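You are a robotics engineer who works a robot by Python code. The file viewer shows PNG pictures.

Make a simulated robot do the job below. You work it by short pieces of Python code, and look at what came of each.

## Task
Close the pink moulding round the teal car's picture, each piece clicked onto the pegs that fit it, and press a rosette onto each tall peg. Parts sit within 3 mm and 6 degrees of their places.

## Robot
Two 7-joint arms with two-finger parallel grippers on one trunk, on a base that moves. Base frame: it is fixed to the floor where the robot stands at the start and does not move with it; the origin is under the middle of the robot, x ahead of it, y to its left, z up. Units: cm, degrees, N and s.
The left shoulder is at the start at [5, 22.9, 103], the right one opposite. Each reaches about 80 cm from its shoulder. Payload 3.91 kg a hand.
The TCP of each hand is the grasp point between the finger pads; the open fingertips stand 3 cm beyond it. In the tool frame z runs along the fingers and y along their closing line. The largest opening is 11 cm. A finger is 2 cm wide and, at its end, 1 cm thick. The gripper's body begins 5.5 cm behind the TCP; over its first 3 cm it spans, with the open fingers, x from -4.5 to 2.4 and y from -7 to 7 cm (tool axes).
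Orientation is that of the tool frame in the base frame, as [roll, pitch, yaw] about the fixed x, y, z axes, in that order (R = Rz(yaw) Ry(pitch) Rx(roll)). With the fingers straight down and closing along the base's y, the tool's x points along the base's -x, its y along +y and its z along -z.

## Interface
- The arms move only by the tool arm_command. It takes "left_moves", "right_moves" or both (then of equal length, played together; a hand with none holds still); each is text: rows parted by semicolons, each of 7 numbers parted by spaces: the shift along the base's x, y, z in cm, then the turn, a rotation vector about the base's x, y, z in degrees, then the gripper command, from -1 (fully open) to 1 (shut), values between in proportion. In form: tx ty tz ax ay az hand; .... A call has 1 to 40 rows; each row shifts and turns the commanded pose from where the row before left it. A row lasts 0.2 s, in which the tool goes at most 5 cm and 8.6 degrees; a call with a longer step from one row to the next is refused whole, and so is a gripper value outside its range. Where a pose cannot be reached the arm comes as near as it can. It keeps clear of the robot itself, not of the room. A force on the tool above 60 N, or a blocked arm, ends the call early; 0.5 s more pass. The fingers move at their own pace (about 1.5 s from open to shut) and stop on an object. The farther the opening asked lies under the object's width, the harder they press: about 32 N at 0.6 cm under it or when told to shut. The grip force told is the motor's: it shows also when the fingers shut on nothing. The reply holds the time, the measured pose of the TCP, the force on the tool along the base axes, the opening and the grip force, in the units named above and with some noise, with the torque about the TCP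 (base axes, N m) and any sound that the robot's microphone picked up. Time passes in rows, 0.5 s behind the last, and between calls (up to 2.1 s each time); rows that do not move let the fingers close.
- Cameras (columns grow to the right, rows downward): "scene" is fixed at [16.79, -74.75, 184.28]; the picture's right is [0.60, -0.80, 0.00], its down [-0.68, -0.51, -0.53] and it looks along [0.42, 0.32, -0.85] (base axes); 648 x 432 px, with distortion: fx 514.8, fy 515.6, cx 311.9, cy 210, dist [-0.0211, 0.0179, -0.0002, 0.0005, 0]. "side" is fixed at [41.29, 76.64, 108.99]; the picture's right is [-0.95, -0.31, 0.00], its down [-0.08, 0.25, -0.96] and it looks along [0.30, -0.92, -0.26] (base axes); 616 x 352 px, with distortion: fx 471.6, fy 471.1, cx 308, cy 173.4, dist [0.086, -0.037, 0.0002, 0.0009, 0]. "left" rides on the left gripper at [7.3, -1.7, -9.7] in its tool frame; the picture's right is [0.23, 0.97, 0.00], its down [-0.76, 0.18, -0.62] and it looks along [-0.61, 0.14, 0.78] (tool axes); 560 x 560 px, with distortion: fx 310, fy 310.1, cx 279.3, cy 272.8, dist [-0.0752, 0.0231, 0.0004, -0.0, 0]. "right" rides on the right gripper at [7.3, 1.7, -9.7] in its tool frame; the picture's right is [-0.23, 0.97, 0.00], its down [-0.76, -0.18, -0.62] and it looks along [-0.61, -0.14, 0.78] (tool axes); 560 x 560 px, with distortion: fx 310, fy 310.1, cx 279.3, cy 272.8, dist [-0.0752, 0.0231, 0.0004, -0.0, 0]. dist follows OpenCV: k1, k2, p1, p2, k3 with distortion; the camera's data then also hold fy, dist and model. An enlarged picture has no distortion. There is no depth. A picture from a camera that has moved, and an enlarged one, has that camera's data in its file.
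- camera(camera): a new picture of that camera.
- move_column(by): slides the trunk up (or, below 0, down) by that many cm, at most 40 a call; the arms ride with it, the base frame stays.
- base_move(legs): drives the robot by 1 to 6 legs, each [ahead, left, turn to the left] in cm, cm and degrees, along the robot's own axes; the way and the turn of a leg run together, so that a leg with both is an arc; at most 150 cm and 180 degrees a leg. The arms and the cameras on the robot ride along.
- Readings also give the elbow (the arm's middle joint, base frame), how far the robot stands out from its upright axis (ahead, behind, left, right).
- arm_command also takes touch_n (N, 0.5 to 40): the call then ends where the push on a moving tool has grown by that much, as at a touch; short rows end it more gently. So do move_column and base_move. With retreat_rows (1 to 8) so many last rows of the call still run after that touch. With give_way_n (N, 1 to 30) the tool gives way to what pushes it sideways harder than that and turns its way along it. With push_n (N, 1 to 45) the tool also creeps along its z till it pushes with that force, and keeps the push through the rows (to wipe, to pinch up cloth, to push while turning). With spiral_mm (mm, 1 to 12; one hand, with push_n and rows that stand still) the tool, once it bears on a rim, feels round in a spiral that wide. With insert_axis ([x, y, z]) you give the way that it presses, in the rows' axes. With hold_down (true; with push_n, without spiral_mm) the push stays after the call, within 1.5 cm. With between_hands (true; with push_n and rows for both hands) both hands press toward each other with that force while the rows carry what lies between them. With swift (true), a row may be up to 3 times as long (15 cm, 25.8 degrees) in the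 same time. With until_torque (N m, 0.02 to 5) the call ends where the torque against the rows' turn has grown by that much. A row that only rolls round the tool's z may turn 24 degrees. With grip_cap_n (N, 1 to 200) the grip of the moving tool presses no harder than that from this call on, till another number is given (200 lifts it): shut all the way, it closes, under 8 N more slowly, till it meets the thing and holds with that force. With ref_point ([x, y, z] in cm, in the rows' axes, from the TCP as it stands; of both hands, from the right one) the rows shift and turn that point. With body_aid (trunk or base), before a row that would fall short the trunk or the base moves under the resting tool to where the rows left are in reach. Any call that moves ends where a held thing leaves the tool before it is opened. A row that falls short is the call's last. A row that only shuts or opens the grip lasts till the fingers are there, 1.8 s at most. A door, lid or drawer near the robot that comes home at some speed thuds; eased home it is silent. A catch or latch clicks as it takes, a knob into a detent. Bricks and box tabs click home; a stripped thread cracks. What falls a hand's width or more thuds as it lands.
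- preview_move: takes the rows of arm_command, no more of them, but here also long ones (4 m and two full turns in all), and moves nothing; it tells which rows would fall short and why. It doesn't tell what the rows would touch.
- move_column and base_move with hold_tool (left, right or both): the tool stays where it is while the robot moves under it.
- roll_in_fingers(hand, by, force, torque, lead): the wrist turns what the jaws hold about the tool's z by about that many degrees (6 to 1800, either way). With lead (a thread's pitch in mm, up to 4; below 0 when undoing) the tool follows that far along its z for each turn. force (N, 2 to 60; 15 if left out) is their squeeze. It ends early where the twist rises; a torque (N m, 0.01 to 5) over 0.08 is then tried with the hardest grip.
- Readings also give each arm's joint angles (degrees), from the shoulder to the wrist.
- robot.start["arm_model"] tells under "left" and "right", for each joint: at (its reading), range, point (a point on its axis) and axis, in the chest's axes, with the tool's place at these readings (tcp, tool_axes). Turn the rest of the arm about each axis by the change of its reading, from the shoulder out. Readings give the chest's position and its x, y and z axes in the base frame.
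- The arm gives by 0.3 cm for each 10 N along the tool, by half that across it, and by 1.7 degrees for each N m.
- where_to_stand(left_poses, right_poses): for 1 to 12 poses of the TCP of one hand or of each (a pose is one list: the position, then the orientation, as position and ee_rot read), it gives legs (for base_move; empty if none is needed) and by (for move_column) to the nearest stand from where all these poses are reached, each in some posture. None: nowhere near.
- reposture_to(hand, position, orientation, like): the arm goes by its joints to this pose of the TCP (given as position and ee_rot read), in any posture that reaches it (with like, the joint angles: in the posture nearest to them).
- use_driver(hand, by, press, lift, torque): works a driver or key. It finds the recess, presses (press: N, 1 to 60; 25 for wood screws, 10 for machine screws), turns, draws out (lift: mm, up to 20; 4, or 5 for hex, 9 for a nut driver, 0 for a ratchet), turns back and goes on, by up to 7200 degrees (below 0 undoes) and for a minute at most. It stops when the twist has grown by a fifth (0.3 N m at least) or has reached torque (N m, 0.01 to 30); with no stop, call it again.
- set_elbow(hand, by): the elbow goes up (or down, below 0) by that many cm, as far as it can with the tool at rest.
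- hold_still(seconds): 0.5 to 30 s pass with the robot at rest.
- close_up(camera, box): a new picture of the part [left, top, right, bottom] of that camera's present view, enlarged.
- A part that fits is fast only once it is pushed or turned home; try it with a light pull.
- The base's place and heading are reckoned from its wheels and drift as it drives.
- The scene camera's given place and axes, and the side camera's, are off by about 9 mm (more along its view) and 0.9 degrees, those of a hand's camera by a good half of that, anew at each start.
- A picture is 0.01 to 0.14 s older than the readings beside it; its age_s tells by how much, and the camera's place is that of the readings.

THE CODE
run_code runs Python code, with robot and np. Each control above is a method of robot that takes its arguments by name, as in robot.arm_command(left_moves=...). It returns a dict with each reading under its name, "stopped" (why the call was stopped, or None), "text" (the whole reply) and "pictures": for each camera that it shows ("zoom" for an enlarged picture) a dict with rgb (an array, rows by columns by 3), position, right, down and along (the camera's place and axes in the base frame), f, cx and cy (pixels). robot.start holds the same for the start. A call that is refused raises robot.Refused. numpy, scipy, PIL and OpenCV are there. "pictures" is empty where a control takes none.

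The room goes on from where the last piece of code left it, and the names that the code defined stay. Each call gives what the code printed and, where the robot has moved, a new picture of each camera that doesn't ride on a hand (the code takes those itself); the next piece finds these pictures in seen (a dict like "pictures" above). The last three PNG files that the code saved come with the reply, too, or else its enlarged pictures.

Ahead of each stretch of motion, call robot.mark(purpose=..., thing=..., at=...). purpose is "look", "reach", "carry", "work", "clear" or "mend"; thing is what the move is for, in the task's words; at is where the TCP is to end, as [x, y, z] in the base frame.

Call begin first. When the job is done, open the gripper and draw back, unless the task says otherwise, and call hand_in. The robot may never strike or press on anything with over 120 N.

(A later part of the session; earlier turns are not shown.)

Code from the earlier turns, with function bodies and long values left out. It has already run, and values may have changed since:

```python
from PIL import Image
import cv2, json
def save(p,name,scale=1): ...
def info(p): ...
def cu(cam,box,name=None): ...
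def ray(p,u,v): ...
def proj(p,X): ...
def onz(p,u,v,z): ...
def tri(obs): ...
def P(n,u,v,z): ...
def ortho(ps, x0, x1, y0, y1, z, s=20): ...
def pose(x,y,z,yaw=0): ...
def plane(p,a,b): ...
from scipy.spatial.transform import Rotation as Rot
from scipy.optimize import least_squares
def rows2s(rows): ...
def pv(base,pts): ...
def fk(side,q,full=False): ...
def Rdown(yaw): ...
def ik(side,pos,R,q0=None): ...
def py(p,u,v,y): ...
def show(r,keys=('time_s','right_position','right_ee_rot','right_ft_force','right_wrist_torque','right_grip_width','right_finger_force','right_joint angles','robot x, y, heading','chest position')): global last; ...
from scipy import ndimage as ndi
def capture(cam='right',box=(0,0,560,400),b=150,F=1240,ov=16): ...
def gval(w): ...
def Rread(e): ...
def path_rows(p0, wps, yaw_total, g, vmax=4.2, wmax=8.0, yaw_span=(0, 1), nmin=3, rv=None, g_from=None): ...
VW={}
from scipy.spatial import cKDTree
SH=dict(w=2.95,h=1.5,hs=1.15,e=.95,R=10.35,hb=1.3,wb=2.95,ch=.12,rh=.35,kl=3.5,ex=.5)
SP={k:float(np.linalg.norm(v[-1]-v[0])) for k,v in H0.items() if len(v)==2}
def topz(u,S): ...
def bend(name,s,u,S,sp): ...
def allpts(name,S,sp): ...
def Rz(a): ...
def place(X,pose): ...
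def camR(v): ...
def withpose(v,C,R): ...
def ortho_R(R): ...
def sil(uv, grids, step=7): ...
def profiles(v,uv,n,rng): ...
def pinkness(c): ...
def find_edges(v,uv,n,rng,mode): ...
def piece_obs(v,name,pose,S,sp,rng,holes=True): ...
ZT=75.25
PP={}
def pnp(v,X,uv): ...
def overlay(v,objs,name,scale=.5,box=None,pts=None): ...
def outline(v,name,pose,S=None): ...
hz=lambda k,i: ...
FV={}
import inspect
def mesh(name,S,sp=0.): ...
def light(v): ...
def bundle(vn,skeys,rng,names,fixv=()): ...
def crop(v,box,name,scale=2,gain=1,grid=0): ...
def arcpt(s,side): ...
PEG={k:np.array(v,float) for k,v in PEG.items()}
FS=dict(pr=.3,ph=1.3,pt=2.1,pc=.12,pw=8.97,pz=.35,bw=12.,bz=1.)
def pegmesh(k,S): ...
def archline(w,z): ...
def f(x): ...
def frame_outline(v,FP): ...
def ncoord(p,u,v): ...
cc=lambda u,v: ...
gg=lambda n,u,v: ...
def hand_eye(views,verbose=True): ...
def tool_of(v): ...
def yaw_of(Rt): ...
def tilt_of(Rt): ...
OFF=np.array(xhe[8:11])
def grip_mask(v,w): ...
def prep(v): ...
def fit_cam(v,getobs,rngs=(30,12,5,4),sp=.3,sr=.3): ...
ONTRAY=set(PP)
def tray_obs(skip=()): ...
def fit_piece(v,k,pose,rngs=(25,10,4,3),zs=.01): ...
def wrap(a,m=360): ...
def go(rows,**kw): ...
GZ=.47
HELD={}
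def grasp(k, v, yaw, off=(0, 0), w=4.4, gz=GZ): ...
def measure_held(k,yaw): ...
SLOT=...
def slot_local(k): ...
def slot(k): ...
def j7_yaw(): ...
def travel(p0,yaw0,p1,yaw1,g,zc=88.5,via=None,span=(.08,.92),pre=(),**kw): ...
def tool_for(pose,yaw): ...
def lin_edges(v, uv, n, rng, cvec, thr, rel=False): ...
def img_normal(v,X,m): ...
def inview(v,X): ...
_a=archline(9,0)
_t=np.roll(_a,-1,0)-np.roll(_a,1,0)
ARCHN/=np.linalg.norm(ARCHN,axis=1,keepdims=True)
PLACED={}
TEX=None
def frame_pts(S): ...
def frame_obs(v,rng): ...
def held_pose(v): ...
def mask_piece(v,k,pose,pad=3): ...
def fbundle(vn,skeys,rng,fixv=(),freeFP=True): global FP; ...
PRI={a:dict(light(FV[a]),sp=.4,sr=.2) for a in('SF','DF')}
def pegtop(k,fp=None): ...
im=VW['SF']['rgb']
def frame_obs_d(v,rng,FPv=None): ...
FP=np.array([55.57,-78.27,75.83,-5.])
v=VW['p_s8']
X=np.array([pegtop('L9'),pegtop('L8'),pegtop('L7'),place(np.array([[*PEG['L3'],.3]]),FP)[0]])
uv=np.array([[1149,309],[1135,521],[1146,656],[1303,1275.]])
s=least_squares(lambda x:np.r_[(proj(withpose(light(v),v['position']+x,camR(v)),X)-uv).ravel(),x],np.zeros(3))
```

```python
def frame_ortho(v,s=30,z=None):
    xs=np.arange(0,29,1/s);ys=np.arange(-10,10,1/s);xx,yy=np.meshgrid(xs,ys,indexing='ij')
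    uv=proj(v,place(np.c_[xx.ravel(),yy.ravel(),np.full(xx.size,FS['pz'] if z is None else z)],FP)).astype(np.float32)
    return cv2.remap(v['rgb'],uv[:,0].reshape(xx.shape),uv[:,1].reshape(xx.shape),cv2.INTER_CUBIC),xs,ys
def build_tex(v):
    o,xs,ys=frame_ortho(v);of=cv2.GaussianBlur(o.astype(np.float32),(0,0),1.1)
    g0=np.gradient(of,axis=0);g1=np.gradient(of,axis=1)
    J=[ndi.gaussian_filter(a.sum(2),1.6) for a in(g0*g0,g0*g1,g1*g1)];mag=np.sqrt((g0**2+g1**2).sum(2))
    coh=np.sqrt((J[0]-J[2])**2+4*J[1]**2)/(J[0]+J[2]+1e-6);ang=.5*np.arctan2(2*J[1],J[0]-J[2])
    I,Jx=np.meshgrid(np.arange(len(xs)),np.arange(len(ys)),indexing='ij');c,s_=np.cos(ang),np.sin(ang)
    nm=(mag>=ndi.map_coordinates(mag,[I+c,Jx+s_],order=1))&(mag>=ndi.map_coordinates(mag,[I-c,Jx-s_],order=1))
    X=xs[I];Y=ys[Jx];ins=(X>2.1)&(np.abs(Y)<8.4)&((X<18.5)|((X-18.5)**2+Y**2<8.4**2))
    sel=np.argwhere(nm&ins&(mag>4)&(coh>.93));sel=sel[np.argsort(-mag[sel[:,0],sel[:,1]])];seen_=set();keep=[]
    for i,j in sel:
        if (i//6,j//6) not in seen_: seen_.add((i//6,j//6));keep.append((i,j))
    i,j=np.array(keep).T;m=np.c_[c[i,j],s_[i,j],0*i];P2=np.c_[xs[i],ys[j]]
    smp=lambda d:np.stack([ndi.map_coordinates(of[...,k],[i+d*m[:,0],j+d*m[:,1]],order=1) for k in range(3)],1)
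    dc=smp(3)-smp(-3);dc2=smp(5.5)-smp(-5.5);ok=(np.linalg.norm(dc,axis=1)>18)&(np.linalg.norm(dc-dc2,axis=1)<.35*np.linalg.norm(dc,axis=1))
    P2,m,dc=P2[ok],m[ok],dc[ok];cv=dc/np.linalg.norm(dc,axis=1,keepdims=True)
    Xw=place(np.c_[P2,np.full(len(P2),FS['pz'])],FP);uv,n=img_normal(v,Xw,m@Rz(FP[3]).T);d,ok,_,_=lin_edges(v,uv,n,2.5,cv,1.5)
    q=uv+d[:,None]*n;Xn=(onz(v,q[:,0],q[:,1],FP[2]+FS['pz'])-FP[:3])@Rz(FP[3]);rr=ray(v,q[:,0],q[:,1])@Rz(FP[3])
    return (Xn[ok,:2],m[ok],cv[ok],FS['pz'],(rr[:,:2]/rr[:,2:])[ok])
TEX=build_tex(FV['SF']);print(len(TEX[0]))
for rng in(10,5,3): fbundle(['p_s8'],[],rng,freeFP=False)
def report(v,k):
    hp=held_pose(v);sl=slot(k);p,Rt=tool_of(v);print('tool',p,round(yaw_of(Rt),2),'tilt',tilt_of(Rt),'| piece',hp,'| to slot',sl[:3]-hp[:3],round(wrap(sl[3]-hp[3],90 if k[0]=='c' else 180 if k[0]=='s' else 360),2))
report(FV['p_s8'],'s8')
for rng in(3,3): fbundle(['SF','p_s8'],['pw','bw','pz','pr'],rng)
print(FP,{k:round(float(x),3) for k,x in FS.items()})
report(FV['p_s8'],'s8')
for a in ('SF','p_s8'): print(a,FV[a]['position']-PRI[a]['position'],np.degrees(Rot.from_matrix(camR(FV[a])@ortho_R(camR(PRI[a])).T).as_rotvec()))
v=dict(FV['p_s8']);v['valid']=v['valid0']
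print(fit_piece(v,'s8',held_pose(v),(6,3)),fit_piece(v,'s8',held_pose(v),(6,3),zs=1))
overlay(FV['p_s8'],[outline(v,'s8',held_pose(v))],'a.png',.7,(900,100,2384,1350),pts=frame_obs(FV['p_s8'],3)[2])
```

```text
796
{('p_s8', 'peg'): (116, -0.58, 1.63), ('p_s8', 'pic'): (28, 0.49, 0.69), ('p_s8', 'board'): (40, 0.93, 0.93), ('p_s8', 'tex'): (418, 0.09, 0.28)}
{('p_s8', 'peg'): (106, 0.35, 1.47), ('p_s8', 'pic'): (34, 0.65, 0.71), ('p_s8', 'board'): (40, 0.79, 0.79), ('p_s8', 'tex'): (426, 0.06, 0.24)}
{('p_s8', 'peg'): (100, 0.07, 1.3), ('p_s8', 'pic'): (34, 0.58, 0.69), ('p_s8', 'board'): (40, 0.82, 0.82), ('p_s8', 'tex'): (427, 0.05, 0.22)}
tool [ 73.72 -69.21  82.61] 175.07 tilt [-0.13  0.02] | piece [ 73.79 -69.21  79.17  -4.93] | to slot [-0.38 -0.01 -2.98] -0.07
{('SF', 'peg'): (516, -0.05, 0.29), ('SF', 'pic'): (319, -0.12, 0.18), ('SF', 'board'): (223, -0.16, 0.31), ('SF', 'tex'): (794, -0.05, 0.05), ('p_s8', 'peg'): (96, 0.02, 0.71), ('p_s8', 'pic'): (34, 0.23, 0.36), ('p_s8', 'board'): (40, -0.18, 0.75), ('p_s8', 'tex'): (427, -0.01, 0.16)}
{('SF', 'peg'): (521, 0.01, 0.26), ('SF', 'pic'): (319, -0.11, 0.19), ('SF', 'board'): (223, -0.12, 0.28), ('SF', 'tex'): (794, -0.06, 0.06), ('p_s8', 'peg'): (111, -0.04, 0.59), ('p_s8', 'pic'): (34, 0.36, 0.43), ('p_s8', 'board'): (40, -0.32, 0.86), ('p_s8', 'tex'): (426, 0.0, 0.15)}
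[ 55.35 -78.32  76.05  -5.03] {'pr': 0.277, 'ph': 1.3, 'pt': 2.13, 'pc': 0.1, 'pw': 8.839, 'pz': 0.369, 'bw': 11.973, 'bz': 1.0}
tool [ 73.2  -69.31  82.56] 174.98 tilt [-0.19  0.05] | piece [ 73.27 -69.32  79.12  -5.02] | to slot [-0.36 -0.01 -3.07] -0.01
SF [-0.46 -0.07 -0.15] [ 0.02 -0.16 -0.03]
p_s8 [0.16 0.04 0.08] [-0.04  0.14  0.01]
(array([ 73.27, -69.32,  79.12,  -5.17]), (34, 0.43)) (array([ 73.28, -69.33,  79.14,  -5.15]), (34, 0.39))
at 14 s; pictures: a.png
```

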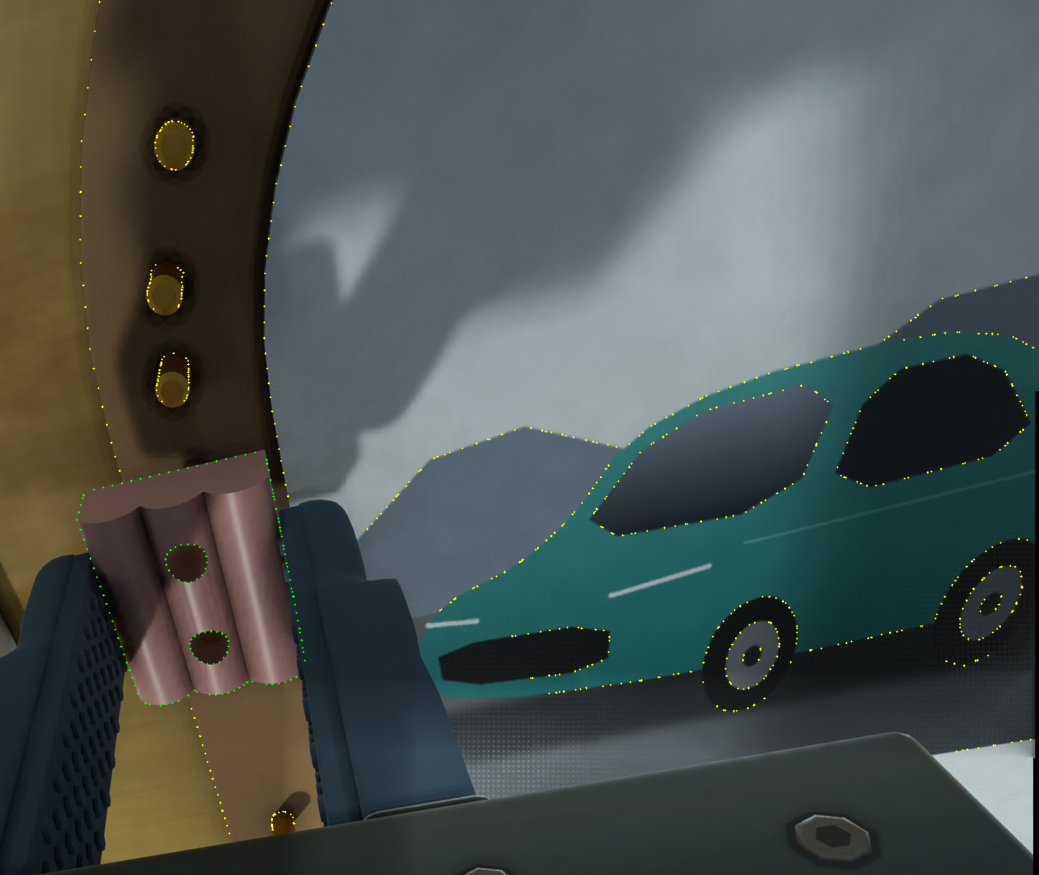

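```python
def frame_view(k=None,rngs=(30,14,6,3),shift=None):
    global OFFF
    v=prep(capture());v['position']=v['position']-OFF+OFFF+(0 if shift is None else shift);v['valid0']=v['valid'].copy()
    if k: v['valid']=v['valid0']&~mask_piece(v,k,held_pose(v))
    return refit(v,rngs)
def refit(v,rngs):
    global OFFF
    v=fit_cam(v,frame_obs,rngs);p,Rt=tool_of(v);OFFF=p-v['pt_read'];print('fit',v.get('fit'),'off',OFFF);return v
OFFF=tool_of(FV['p_s8'])[0]-FV['p_s8']['pt_read'];print(OFFF,OFF)
def sym(k): return 90 if k[0]=='c' else 180 if k[0]=='s' else 360
def corr(v,k):
    p,Rt=tool_of(v);hp=held_pose(v);sl=slot(k);dy=wrap(sl[3]-hp[3],sym(k)) if k[0]!='r' else 0.
    Rp=Rt@HELD['R'];tl=np.degrees(np.cross(Rp[:,2],[0,0,1.]))[:2]
    dR=Rot.from_rotvec(np.radians([tl[0],tl[1],dy])).as_matrix()
    return sl[:3]-dR@Rt@HELD['t']-p,np.r_[tl,dy]
d,rv=corr(FV['p_s8'],'s8');print(d,rv)
dz=d[2]+1.6
r=go([[d[0]*.6,d[1]*.6,dz*.4,*(rv*.6),1],[d[0]*.4,d[1]*.4,dz*.4,*(rv*.4),1],[0,0,dz*.2,0,0,0,1]])
v=frame_view('s8',(14,6,3));VW['q_s8']=v;report(v,'s8');print(corr(v,'s8'))
overlay(v,[outline(v,'s8',held_pose(v))],'a.png',1,(900,300,1700,1200),pts=frame_obs(v,3)[2])
```

```text
[ 0.37 -0.03 -0.21] [ 0.24 -0.06 -0.3 ]
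[-0.36  0.01 -3.07] [-0.33  0.07 -0.01]
stopped: None | time_s=15.0 position=[72.6, -69.2, 81.2] ee_rot=[179.8, 0.2, -5.0] ft_force=[-0.3, -0.5, -0.6] wrist_torque=[0.02, -0.04, 0.0] grip_width=2.93 finger_force=32.1 joint angles=[107.2, 71.7, -119.7, 71.4, -80.7, 79.4, 2.2]
    ["right joints allow a turn about the tool's z of: [170.0, -170.0]"]
fit (504, 0.21, array([-0.05, -0.03, -0.08,  0.01,  0.13, -0.04])) off [ 0.3  -0.05 -0.27]
tool [ 72.88 -69.23  81.05] 175.0 tilt [ 0.14 -0.3 ] | piece [ 72.93 -69.25  77.6   -5.  ] | to slot [-0.03 -0.08 -1.56] -0.03
(array([-0.04, -0.08, -1.56]), array([ 0.  , -0.28, -0.03]))
at 15 s; pictures: scene, side, a.png
```

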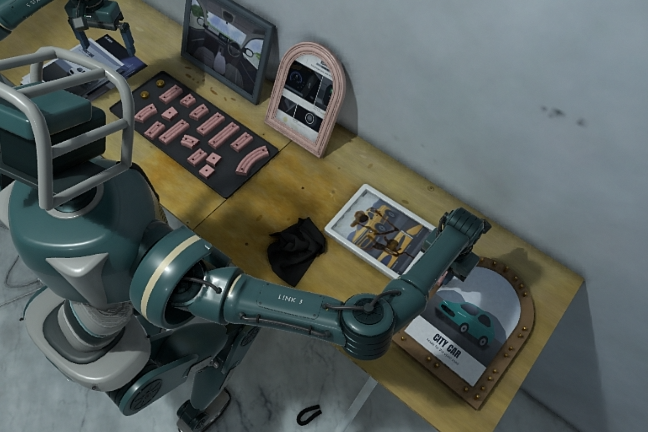

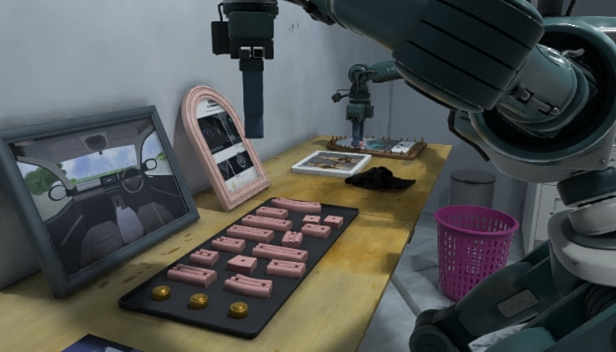

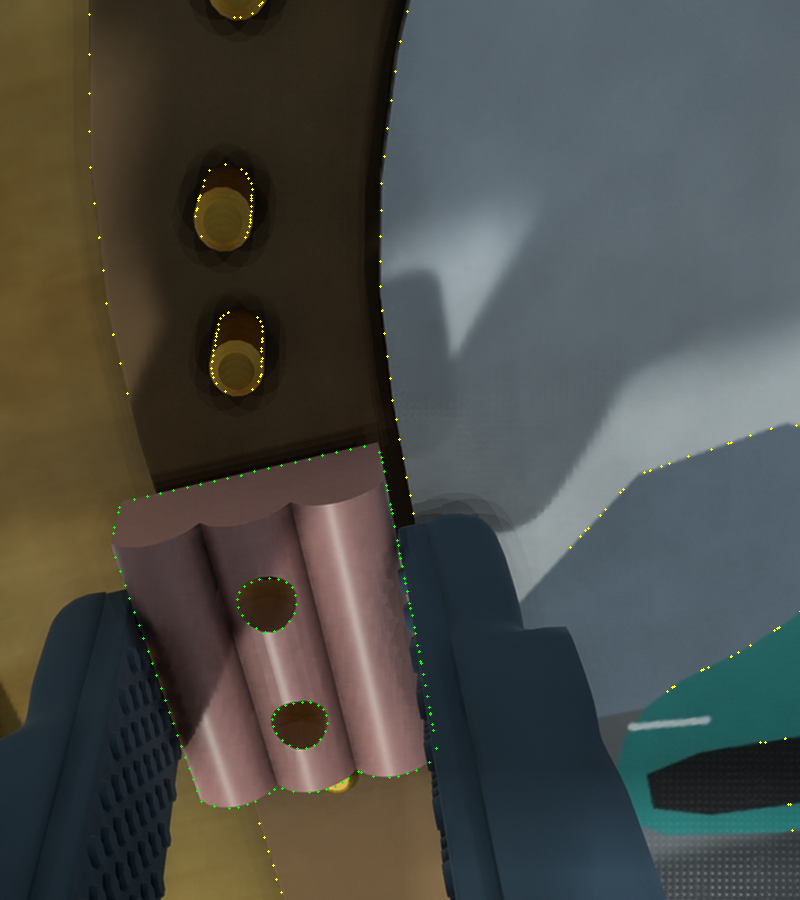

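```python
d,rv=corr(v,'s8')
robot.mark(purpose='work',thing='short straight piece of the pink moulding',at=list(np.round(tool_of(v)[0]+d-OFFF,1)))
r=go([[d[0],d[1],-.12,*(rv*.5),1]]+[[0,0,-.25,0,0,0,1]]*6,touch_n=6)
v=frame_view('s8',(14,6,3));VW['r_s8']=v;report(v,'s8')
vv=dict(v);vv['valid']=v['valid0'];print(fit_piece(vv,'s8',held_pose(v),(6,3)),fit_piece(vv,'s8',held_pose(v),(6,3),zs=1))
overlay(v,[outline(v,'s8',held_pose(v))],'a.png',1,(900,500,1600,1200))
```

```text
stopped: stopped in row 7 (right hand): the force on the tool changed by as much as was asked; the commanded pose now lies on the row's line, as far along as the tool got | time_s=17.2 position=[72.7, -69.34, 79.73] ee_rot=[-179.9, 0.1, -5.0] ft_force=[0.3, -0.9, 0.9] wrist_torque=[0.06, -0.04, 0.04] grip_width=2.93 finger_force=31.7 joint angles=[105.1, 71.4, -119.8, 70.9, -80.2, 77.2, 1.8]
    ["right joints allow a turn about the tool's z of: [170.0, -170.0]", 'heard: snap', "stopped in row 7 (right hand): the force on the tool changed by as much as was asked; the commanded pose now lies on the row's line, as far along as the tool got"]
fit (446, 0.29, array([-0.03,  0.03, -0.01, -0.09,  0.22,  0.02])) off [ 0.23 -0.04 -0.26]
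tool [ 72.88 -69.32  79.53] 175.06 tilt [ 0.02 -0.23] | piece [ 72.93 -69.34  76.09  -4.95] | to slot [-0.03  0.01 -0.04] -0.09
(array([ 72.94, -69.34,  76.09,  -4.88]), (40, 0.49)) (array([ 72.99, -69.35,  76.17,  -4.88]), (40, 0.33))
at 17 s; pictures: scene, side, a.png
```

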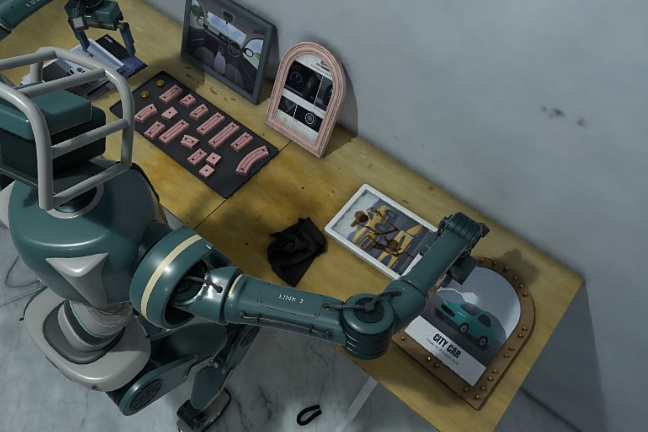

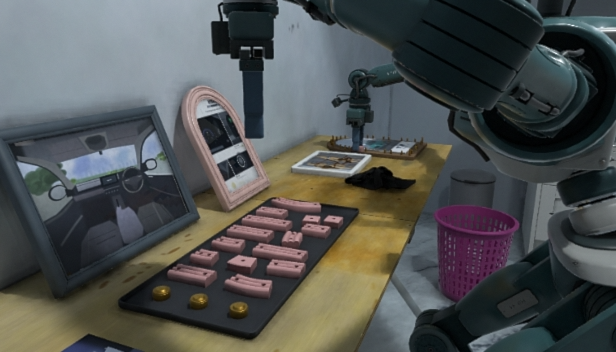

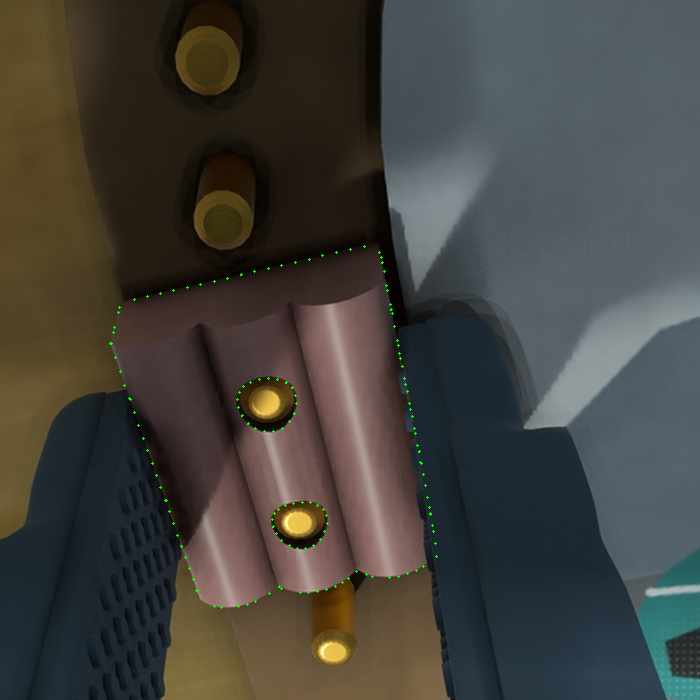

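```python
r=go([[0,0,.12,0,0,0,1],[0,0,0,0,0,0,1],[0,0,0,0,0,0,1],[0,0,0,0,0,0,1]])
v=frame_view('s8',(6,3));report(v,'s8');print([k for k in r if 'mean' in k])
```

```text
stopped: None | time_s=18.1 position=[72.69, -69.33, 79.73] ee_rot=[180.0, 0.1, -5.0] ft_force=[2.4, -2.6, -0.6] wrist_torque=[0.08, -0.05, 0.01] grip_width=2.93 finger_force=32.3 joint angles=[105.2, 71.6, -119.8, 71.1, -80.3, 77.2, 1.9]
    ['left_mean force: [-0.23, 0.1, -0.05]', 'right_mean force: [1.96, -2.12, -2.03]', "right joints allow a turn about the tool's z of: [170.0, -170.0]"]
fit (447, 0.27, array([ 0.04,  0.01, -0.02, -0.06,  0.19,  0.  ])) off [ 0.24 -0.05 -0.26]
tool [ 72.87 -69.32  79.53] 175.04 tilt [ 0.05 -0.18] | piece [ 72.93 -69.34  76.09  -4.96] | to slot [-0.03  0.01 -0.04] -0.07
['left_mean force', 'right_mean force']
at 18 s; pictures: scene, side, 195_zoom.png, 196_zoom.png, 197_zoom.png
```

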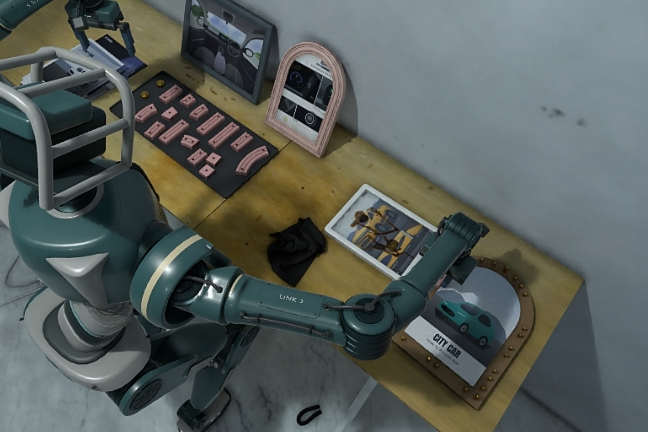

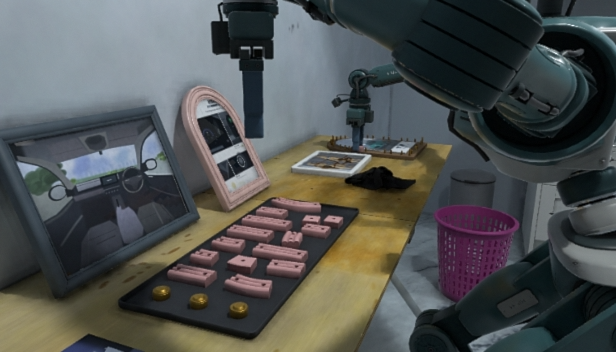

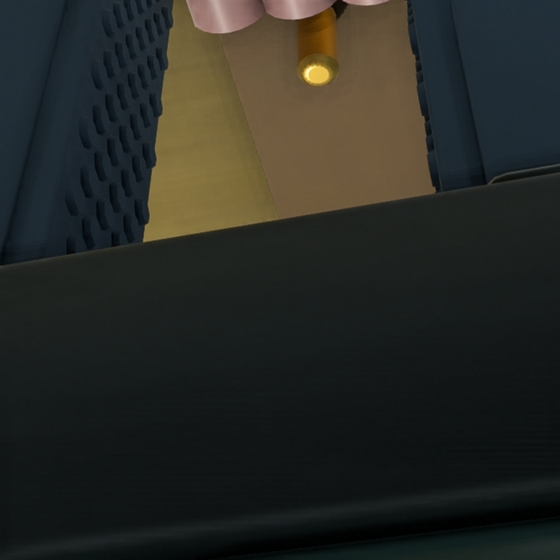

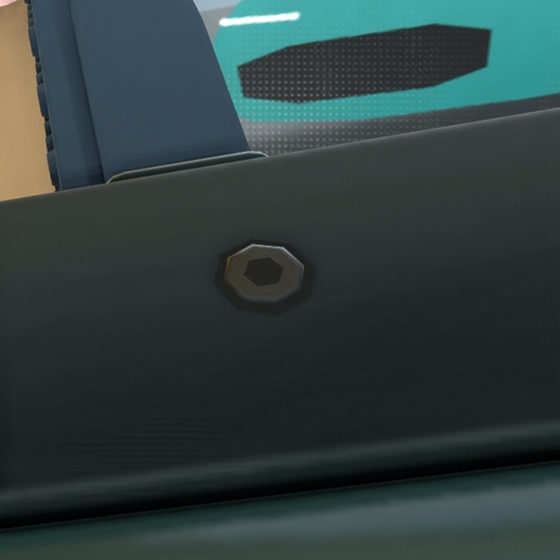

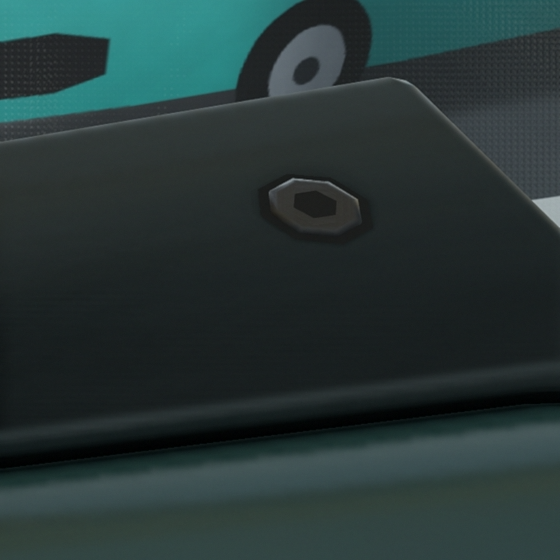

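```python
def tiny(): Image.fromarray(np.zeros((8,8,3),np.uint8)).save('t.png')
_find0=find_edges
def find_edges(v,uv,n,rng,mode):
    if mode=='pink' and v.get('onframe'):
        if len(uv)==0: return np.zeros(0),np.zeros(0,bool)
        d,ok,ci,co=lin_edges(v,uv,n,rng,[-1,2,-1],.9);mg=lambda c:(c[:,0]-2*c[:,1]+c[:,2])/(c.sum(1)+20)
        return d,ok&(mg(ci)>.045)&(mg(co)<.025)&(pinkness(ci)>.07)
    return _find0(v,uv,n,rng,mode)
def placed_pose(k): s=PLACED[k];return np.r_[place(s[None,:3],FP)[0],s[3]+FP[3]]
def frame_obs(v,rng):
    D=frame_pts(FS);vm=dict(v);m=np.zeros_like(v['valid']);ms={}
    for k in PLACED:
        if k[0]!='r': ms[k]=mask_piece(v,k,placed_pose(k),0);m|=ms[k]
    if m.any(): vm['valid']=v['valid']&~m
    A=[(place(D[k][o[0]],FP),o[1],o[2]) for k,o in frame_obs_d(vm,rng).items()]
    for k in ms:
        if not ms[k].any(): continue
        vo=dict(v);vo['onframe']=True;o_=np.zeros_like(m)
        for j in ms:
            if j!=k: o_|=ms[j]
        vo['valid']=v['valid']&~o_;o=piece_obs(vo,k,placed_pose(k),SH,SP.get(k,0),min(rng,14),holes=False)
        if o is not None: A.append((place(allpts(k,SH,SP.get(k,0))[o[0]],placed_pose(k)),o[1],o[2]))
    return [np.concatenate(z) for z in zip(*A)] if A else ([],[],[])
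NAME={'s':'straight piece of the pink moulding','a':'curved piece of the pink moulding','k':'keystone of the pink moulding','c':'corner block of the pink moulding','r':'rosette'}
def here(): return np.array(last['right_position'],float)
def mark(purpose,k,at): robot.mark(purpose=purpose,thing=NAME[k[0]],at=[round(float(a),1) for a in at])
def release(k,w=4.2,up=2.2):
    mark('clear',k,here()+[0,0,up])
    r=go([[0,0,0,0,0,0,gval(w)],[0,0,up*.4,0,0,0,gval(w)],[0,0,up*.6,0,0,0,gval(w)]])
    PLACED[k]=slot_local(k) if k[0]!='r' else None;HELD.clear()
PICK={}
def tray_view(skip=(),rngs=(30,12,5,4),shift=0):
    global OFF
    v=prep(capture());v['position']=v['position']+shift;v=fit_cam(v,tray_obs(skip),rngs);OFF=tool_of(v)[0]-v['pt_read'];print('fit',v.get('fit'),'off',OFF);return v
def footprint(k):
    o=PICK[k];X=[]
    for s in(-1,1):
        y0,y1=s*o['w']/2,s*(o['w']/2+1);t=np.linspace(0,1,8)
        X+=[[-1+2*a,y,0] for a in t for y in(y0,y1)]+[[x,y0+(y1-y0)*a,0] for a in t[::2] for x in(-1,1)]
    return np.array(X)@Rz(o['yaw']).T+place(np.array([[*o['off'],0.]]),PP[k])[0]
def clearance(k):
    F=footprint(k)[:,:2];out={}
    for j in ONTRAY:
        if j!=k and j[0]!='r':
            d=cKDTree(place(mesh(j,SH,SP.get(j,0))[0].reshape(-1,3),PP[j])[:,:2]).query(F)[0].min()
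            if d<1: out[j]=round(float(d),2)
    return out
def reach(k,dyaw=-180,off=(0,0),w=4.2,gz=GZ,hover=3.6,**kw):
    yaw=PP[k][3]+dyaw;PICK[k]=dict(yaw=yaw,off=off,w=w,gz=gz);print('finger clearance',clearance(k))
    tgt=place(np.array([[*off,gz+3]]),PP[k])[0]-OFF;mark('reach',k,tgt)
    travel(here(),j7_yaw(),tgt+[0,0,hover],yaw,gval(w),**kw)
    return look_tray(k)
def look_tray(k,**kw):
    v=tray_view(**kw);VW['h_'+k]=v
    if k[0]!='r':
        pose,q=fit_piece(v,k,PP[k],(12,4,3));print('piece moved by',pose-PP[k],q)
        if q and q[0]>40: PP[k]=np.r_[pose[:2],ZT,pose[3]]
    overlay(v,[outline(v,j,PP[j]) for j in ONTRAY if j[0]!='r']+[footprint(k)+[0,0,1.2]],'a.png',.4,(300,0,2100,1400));return v
release('s8')
v=reach('s7',off=(-.6,0),w=4.0)
```

```text
stopped: None | time_s=19.4 position=[72.7, -69.23, 81.92] ee_rot=[180.0, 0.0, -5.0] ft_force=[-0.6, 0.3, -0.4] wrist_torque=[-0.02, -0.02, 0.0] grip_width=4.24 finger_force=0.1 joint angles=[107.7, 72.2, -118.5, 71.8, -81.2, 80.8, 2.2]
    ["right joints allow a turn about the tool's z of: [170.0, -170.0]"]
finger clearance {'c1': 0.35, 'c2': 0.91, 'a5': 0.99}
stopped: None | time_s=24.1 position=[64.48, -0.61, 82.79] ee_rot=[-180.0, 0.0, -3.2] ft_force=[0.6, 0.5, 0.1] wrist_torque=[0.02, -0.01, 0.0] grip_width=4.02 finger_force=0.1 joint angles=[103.8, -10.6, -106.3, 82.6, -73.4, 73.6, 91.7]
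    ["right joints allow a turn about the tool's z of: [90.0, -260.0]"]
fit (964, 0.55, array([-0.2 ,  0.08,  0.03, -0.03, -0.05,  0.14])) off [ 0.05 -0.   -0.27]
piece moved by [ 0.01  0.    0.04 -0.02] (146, 0.16)
at 24 s; pictures: scene, side, a.png
```

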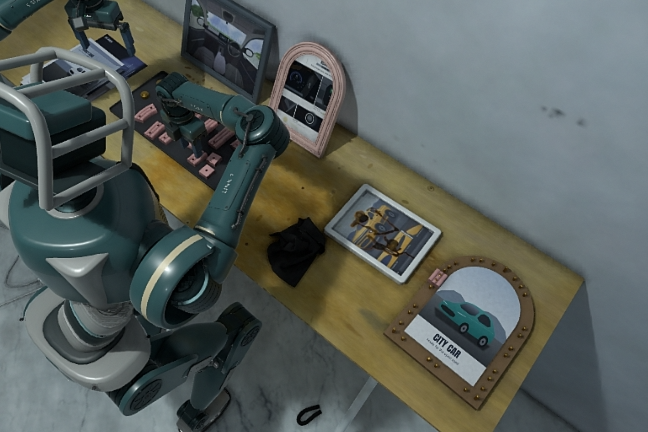

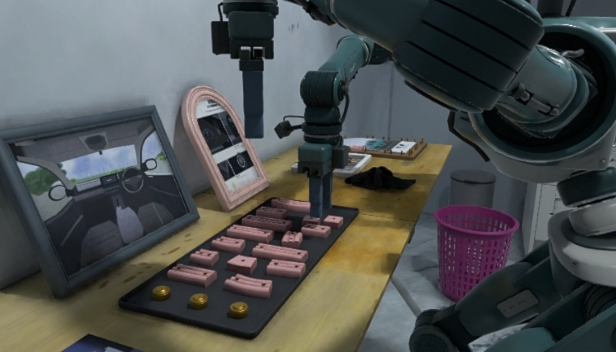

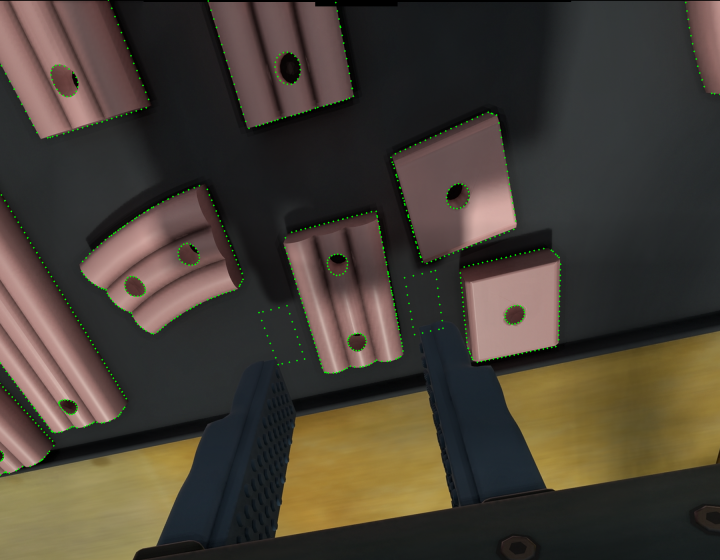

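```python
def grasp(k,v):
    o=PICK[k];w=o['w'];p,Rt=tool_of(v);tgt=place(np.array([[*o['off'],o['gz']+3]]),PP[k])[0];d=tgt-p
    dy=wrap(PP[k][3]-yaw_of(Rt),90) if k[0]!='r' else 0.;tl=tilt_of(Rt)
    print('to go',d,'turn',round(dy,2),'tilt',tl);assert np.linalg.norm(d[:2])<1.5 and abs(dy)<5 and -6<d[2]<0
    wz=np.array([.2,.33,.3,.17]);wx=np.array([.75,.25,0,0])
    mark('reach',k,here()+d)
    return go([[d[0]*a,d[1]*a,d[2]*b,tl[0]*a,tl[1]*a,dy*a,gval(w)] for a,b in zip(wx,wz)]+[[0,0,0,0,0,0,gval(w)],[0,0,0,0,0,0,1]])
def measure_held(k):
    v=tray_view([k],(20,8,4,3));VW['g_'+k]=v;p,Rt=tool_of(v)
    pose,q=fit_piece(v,k,PP[k]);print('tool',p,round(yaw_of(Rt),2),tilt_of(Rt),'piece',pose,q)
    HELD.update(k=k,t=Rt.T@(pose[:3]-p),R=Rt.T@Rz(pose[3]),rel=wrap(pose[3]-yaw_of(Rt)));print('in hand',HELD['t'],'rel yaw',round(HELD['rel'],2))
    ONTRAY.discard(k);overlay(v,[outline(v,k,pose)],'g.png',.4,(800,450,1600,1300));return v
def place_yaw(k,near):
    return near+wrap(slot(k)[3]-HELD['rel']-near,sym(k))
def carry(k,near,hover=2.1,**kw):
    yaw=place_yaw(k,near);tp=tool_for(slot(k),yaw)-OFFF;mark('carry',k,tp);print('yaw',round(yaw,1),'to',tp)
    travel(here(),j7_yaw(),tp+[0,0,hover],yaw,1,**kw)
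    return look_frame(k)
def look_frame(k,rngs=(30,14,6,3),shift=None):
    v=frame_view(k,rngs,shift);VW['p_'+k]=v;report(v,k);check_held(v,k);return v
def check_held(v,k,name='a.png'):
    vv=dict(v,valid=v['valid0'],onframe=True);hp=held_pose(v);q=fit_piece(vv,k,hp,(8,3));print('slip in hand',q[0]-hp,q[1])
    overlay(v,[outline(v,k,hp)],name,.45,(300,0,2200,1400),pts=frame_obs(v,3)[2])
r=grasp('s7',v);v=measure_held('s7')
assert 2.85<last['right_grip_width']<3.05
v=carry('s7',-185)
```

```text
to go [ 0.35 -0.02 -3.87] turn 0.05 tilt [0.09 0.08]
stopped: None | time_s=26.0 position=[64.81, -0.52, 78.95] ee_rot=[179.9, 0.1, -3.1] ft_force=[0.2, 0.1, 0.1] wrist_torque=[-0.03, 0.02, -0.01] grip_width=2.91 finger_force=31.6 joint angles=[99.9, -11.8, -109.8, 80.9, -76.2, 70.5, 91.4]
    ['left_mean force: [-0.13, 0.05, -0.01]', 'right_mean force: [-0.06, 0.08, 0.14]', "right joints allow a turn about the tool's z of: [80.0, -260.0]"]
fit (599, 0.57, array([-0.  ,  0.07,  0.05, -0.09, -0.02,  0.05])) off [ 0.05  0.04 -0.23]
tool [64.77 -0.46 78.76] 177.0 [ 0.19 -0.06] piece [65.38 -0.5  75.29 -2.73] (98, 0.17)
in hand [ 0.61 -0.    3.47] rel yaw -179.73
yaw -185.3 to [ 57.42 -89.02  79.78]
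stopped: None | time_s=31.7 position=[57.26, -89.15, 81.74] ee_rot=[180.0, -0.1, -5.4] ft_force=[0.9, -0.5, 0.4] wrist_torque=[0.04, 0.01, -0.02] grip_width=2.9 finger_force=31.6 joint angles=[109.4, 85.6, -119.3, 44.8, -81.8, 83.9, -36.5]
    ["right joints allow a turn about the tool's z of: [210.0, -130.0]"]
fit (723, 0.52, array([ 0.18,  0.03,  0.03, -0.22,  0.25,  0.04])) off [ 0.37 -0.06 -0.22]
tool [ 57.54 -89.12  81.6 ] 174.65 tilt [ 0.2 -0.1] | piece [ 58.14 -89.19  78.13  -5.09] | to slot [ 0.12  0.07 -2.09] 0.05
slip in hand [ 0.02 -0.    0.   -0.08] (121, 0.38)
at 32 s; pictures: scene, side, g.png, a.png
```

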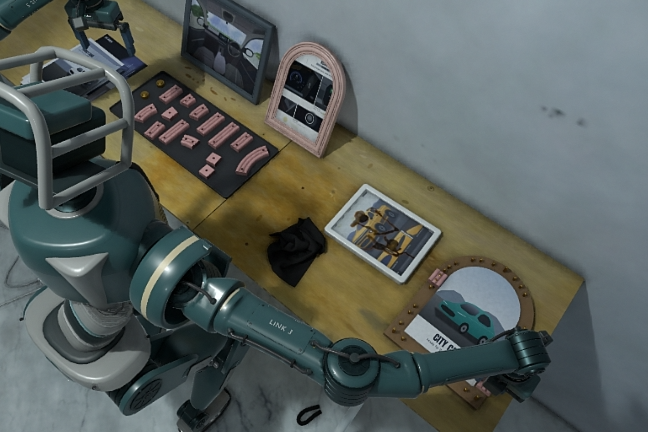

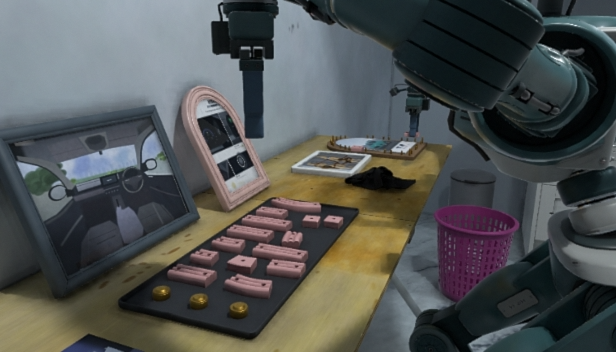

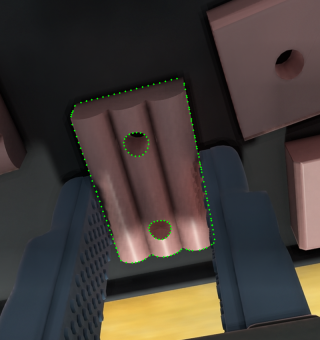

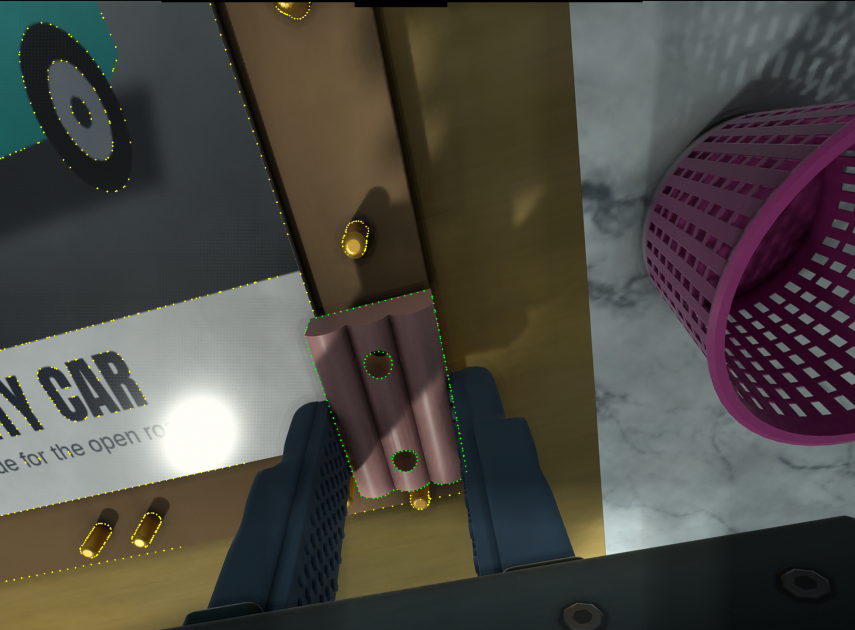

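```python
def heard(r): return [l for l in r['text'].split('\n') if l.startswith('heard')]
def press(v,k,N=8,clear=1.55,over=.4):
    d,rv=corr(v,k);rv=rv*[.7,.7,1];print('corr',d,rv);assert np.linalg.norm(d[:2])<.6 and -4<d[2]<0
    mark('work',k,here()+d)
    z1=min(0,d[2]+clear);rest=d[2]-z1-over;n=int(np.ceil(-rest/.26))
    rows=[[d[0]*.75,d[1]*.75,z1*.5,*(rv*.75),1],[d[0]*.25,d[1]*.25,z1*.5,*(rv*.25),1]]+[[0,0,rest/n,0,0,0,1]]*n
    r=go(rows,touch_n=N);v=frame_view(k,(14,6,3));VW['r_'+k]=v;report(v,k)
    vv=dict(v,valid=v['valid0'],onframe=True);hp=held_pose(v)
    if k[0]!='r':
        q=fit_piece(vv,k,hp,(8,3));print('slip in hand',q[0]-hp,q[1])
    overlay(v,[],'b.png',.5,(750,400,1650,1350))
    return r,v,bool(heard(r)) and abs(corr(v,k)[0][2])<.15
def pull(k,up=None):
    f0=last['right_ft_force'][2];up=up or float(np.clip(.11+.025*f0,.11,.25))
    r=go([[0,0,up,0,0,0,1]]+[[0,0,0,0,0,0,1]]*3);fz=r['right_mean force'][2];print('pull',round(up,2),'force',fz);return fz
r,v,ok=press(v,'s7');print('seated',ok)
if ok: pull('s7')
```

```text
corr [ 0.12  0.07 -2.09] [ 0.   -0.03  0.05]
stopped: stopped in row 10 (right hand): the force on the tool changed by as much as was asked; the commanded pose now lies on the row's line, as far along as the tool got | time_s=34.5 position=[57.47, -88.99, 79.76] ee_rot=[179.9, 0.0, -5.5] ft_force=[-1.1, -0.4, 2.7] wrist_torque=[-0.05, 0.07, 0.05] grip_width=2.9 finger_force=31.9 joint angles=[105.1, 84.8, -120.5, 44.1, -77.9, 80.2, -36.9]
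    ["right joints allow a turn about the tool's z of: [210.0, -130.0]", 'heard: snap', "stopped in row 10 (right hand): the force on the tool changed by as much as was asked; the commanded pose now lies on the row's line, as far along as the tool got"]
fit (711, 0.55, array([ 0.04,  0.04, -0.01, -0.2 ,  0.3 ,  0.08])) off [ 0.36 -0.06 -0.2 ]
tool [ 57.69 -89.05  79.59] 174.61 tilt [ 0.33 -0.3 ] | piece [ 58.28 -89.13  76.12  -5.12] | to slot [-0.02  0.01 -0.08] 0.09
slip in hand [ 0.02  0.   -0.   -0.09] (124, 0.42)
seated True
stopped: None | time_s=35.3 position=[57.48, -88.99, 79.76] ee_rot=[179.9, 0.0, -5.5] ft_force=[-0.9, -0.6, -1.4] wrist_torque=[-0.07, 0.06, -0.02] grip_width=2.9 finger_force=32.0 joint angles=[105.2, 84.8, -120.4, 44.3, -78.2, 80.3, -36.7]
    ['left_mean force: [-0.1, -0.22, 0.25]', 'right_mean force: [-1.3, -1.18, -2.05]', "right joints allow a turn about the tool's z of: [210.0, -130.0]"]
pull 0.18 force -2.05
at 35 s; pictures: scene, side, b.png
```

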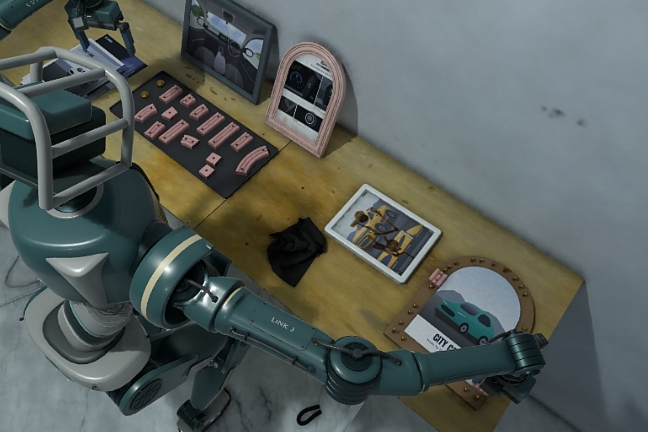

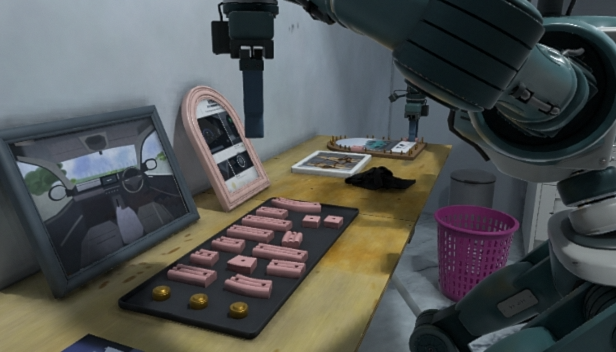

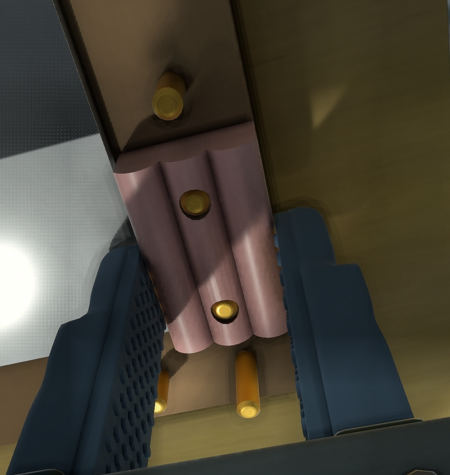

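```python
SH.update(lb=2.94,wb=3.0,h=1.385,hs=1.1,hb=1.39,hk0=1.39,hk1=1.39);_mesh1=mesh
def mesh(name,S,sp=0.):
    V,Hs=_mesh1(name,S,sp)
    if name[0]=='c': V=V*[S['lb']/S['wb'],1,1]
    return V,Hs
PP['c1'][3]-=90
for k in('c1','c2'):
    v=VW['h_s7'];pose=PP[k].copy();obs=[(VW[a],piece_obs(VW[a],k,pose,SH,0,4)) for a in('h_s7','g_s7','g_s8')]+[(FV[a],piece_obs(FV[a],k,pose,SH,0,4)) for a in('h_s8','R1')]
    s=least_squares(lambda x:np.concatenate([((proj(a,place(allpts(k,dict(SH,lb=x[3],wb=x[4]),0)[o[0]],np.array([x[0],x[1],ZT,x[2]])))-o[2])*o[1]).sum(1) for a,o in obs if o is not None]),[*pose[:2],pose[3],2.94,3.],loss='cauchy');print(k,s.x)
release('s7',w=4.0)
v=reach('c1',dyaw=90,off=(0,1.5),w=4.2,gz=.3)
```

```text
c1 [ 67.57  -4.63 -84.96   2.91   2.99]
c2 [63.5  -5.89 -3.08  2.93  2.96]
stopped: None | time_s=36.6 position=[57.44, -88.93, 82.18] ee_rot=[180.0, 0.0, -5.1] ft_force=[0.0, 0.5, -0.5] wrist_torque=[-0.02, 0.0, -0.03] grip_width=4.02 finger_force=0.1 joint angles=[108.9, 85.8, -117.6, 45.3, -83.0, 84.6, -36.2]
    ["right joints allow a turn about the tool's z of: [200.0, -130.0]"]
finger clearance {'s3': 0.77}
stopped: None | time_s=43.3 position=[69.04, -4.56, 82.23] ee_rot=[179.7, 0.1, -175.1] ft_force=[0.2, -0.6, 0.7] wrist_torque=[-0.01, 0.0, 0.0] grip_width=4.19 finger_force=0.2 joint angles=[97.7, -2.7, -102.6, 81.4, -80.2, 78.3, -102.9]
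    ["right joints allow a turn about the tool's z of: [290.0, -70.0]"]
fit (829, 0.34, array([ 0.18, -0.13,  0.07,  0.06,  0.05,  0.09])) off [ 0.22 -0.06 -0.17]
piece moved by [ 0.01 -0.02 -0.07  0.02] (99, 0.18)
at 43 s; pictures: scene, side, a.png
```

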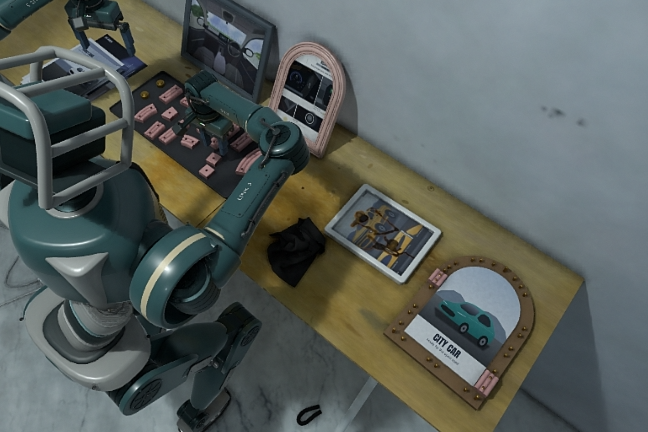

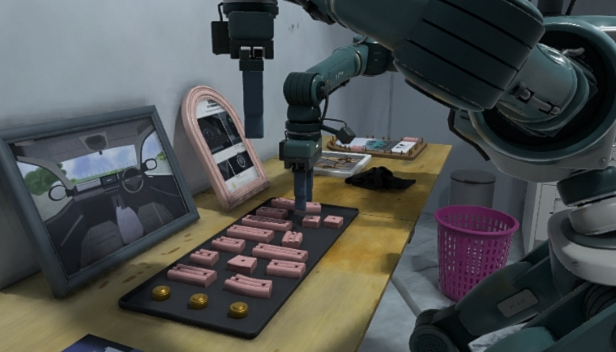

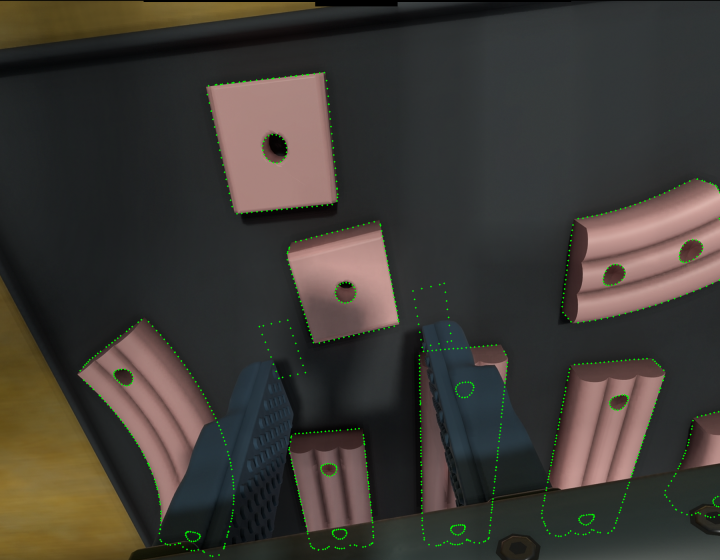

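```python
r=grasp('c1',v);v=measure_held('c1')
assert 2.75<last['right_grip_width']<3.05 and abs(HELD['t'][0]-1.5)<.2
v=carry('c1',-185,hover=2.8)
```

```text
to go [-0.06  0.11 -3.56] turn -0.03 tilt [-0.35 -0.1 ]
stopped: None | time_s=45.2 position=[68.95, -4.32, 78.71] ee_rot=[-179.8, 0.4, -175.2] ft_force=[0.1, 0.9, 0.3] wrist_torque=[0.01, 0.0, 0.0] grip_width=2.8 finger_force=31.8 joint angles=[94.4, -3.9, -105.4, 80.2, -83.1, 75.5, -102.4]
    ['left_mean force: [-0.07, -0.06, -0.2]', 'right_mean force: [0.34, 0.12, 0.19]', "right joints allow a turn about the tool's z of: [280.0, -70.0]"]
fit (482, 0.42, array([-0.  , -0.1 , -0.1 ,  0.19,  0.13,  0.14])) off [ 0.2  -0.11 -0.28]
tool [69.14 -4.44 78.53] 4.97 [-0.04  0.18] piece [ 67.58  -4.6   75.16 -85.14] (74, 0.32)
in hand [ 1.59 -0.02  3.37] rel yaw -90.11
yaw -184.9 to [ 54.33 -67.69  79.61]
stopped: None | time_s=51.9 position=[54.31, -67.65, 82.34] ee_rot=[-179.5, 0.0, -4.9] ft_force=[0.3, 0.3, 0.2] wrist_torque=[-0.01, -0.02, -0.02] grip_width=2.8 finger_force=31.9 joint angles=[118.6, 110.6, -113.5, 110.4, -97.5, 96.7, 6.1]
    ["right joints allow a turn about the tool's z of: [160.0, -170.0]"]
fit (331, 0.46, array([ 0.09, -0.05, -0.09, -0.1 ,  0.57, -0.01])) off [ 0.35 -0.13 -0.23]
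tool [ 54.59 -67.83  82.25] 175.04 tilt [-0.37 -0.52] | piece [ 56.14 -67.92  78.87  84.93] | to slot [ 0.12  0.06 -2.82] 0.04
slip in hand [ 0.01 -0.01  0.    0.14] (66, 0.4)
at 52 s; pictures: scene, side, g.png, a.png
```

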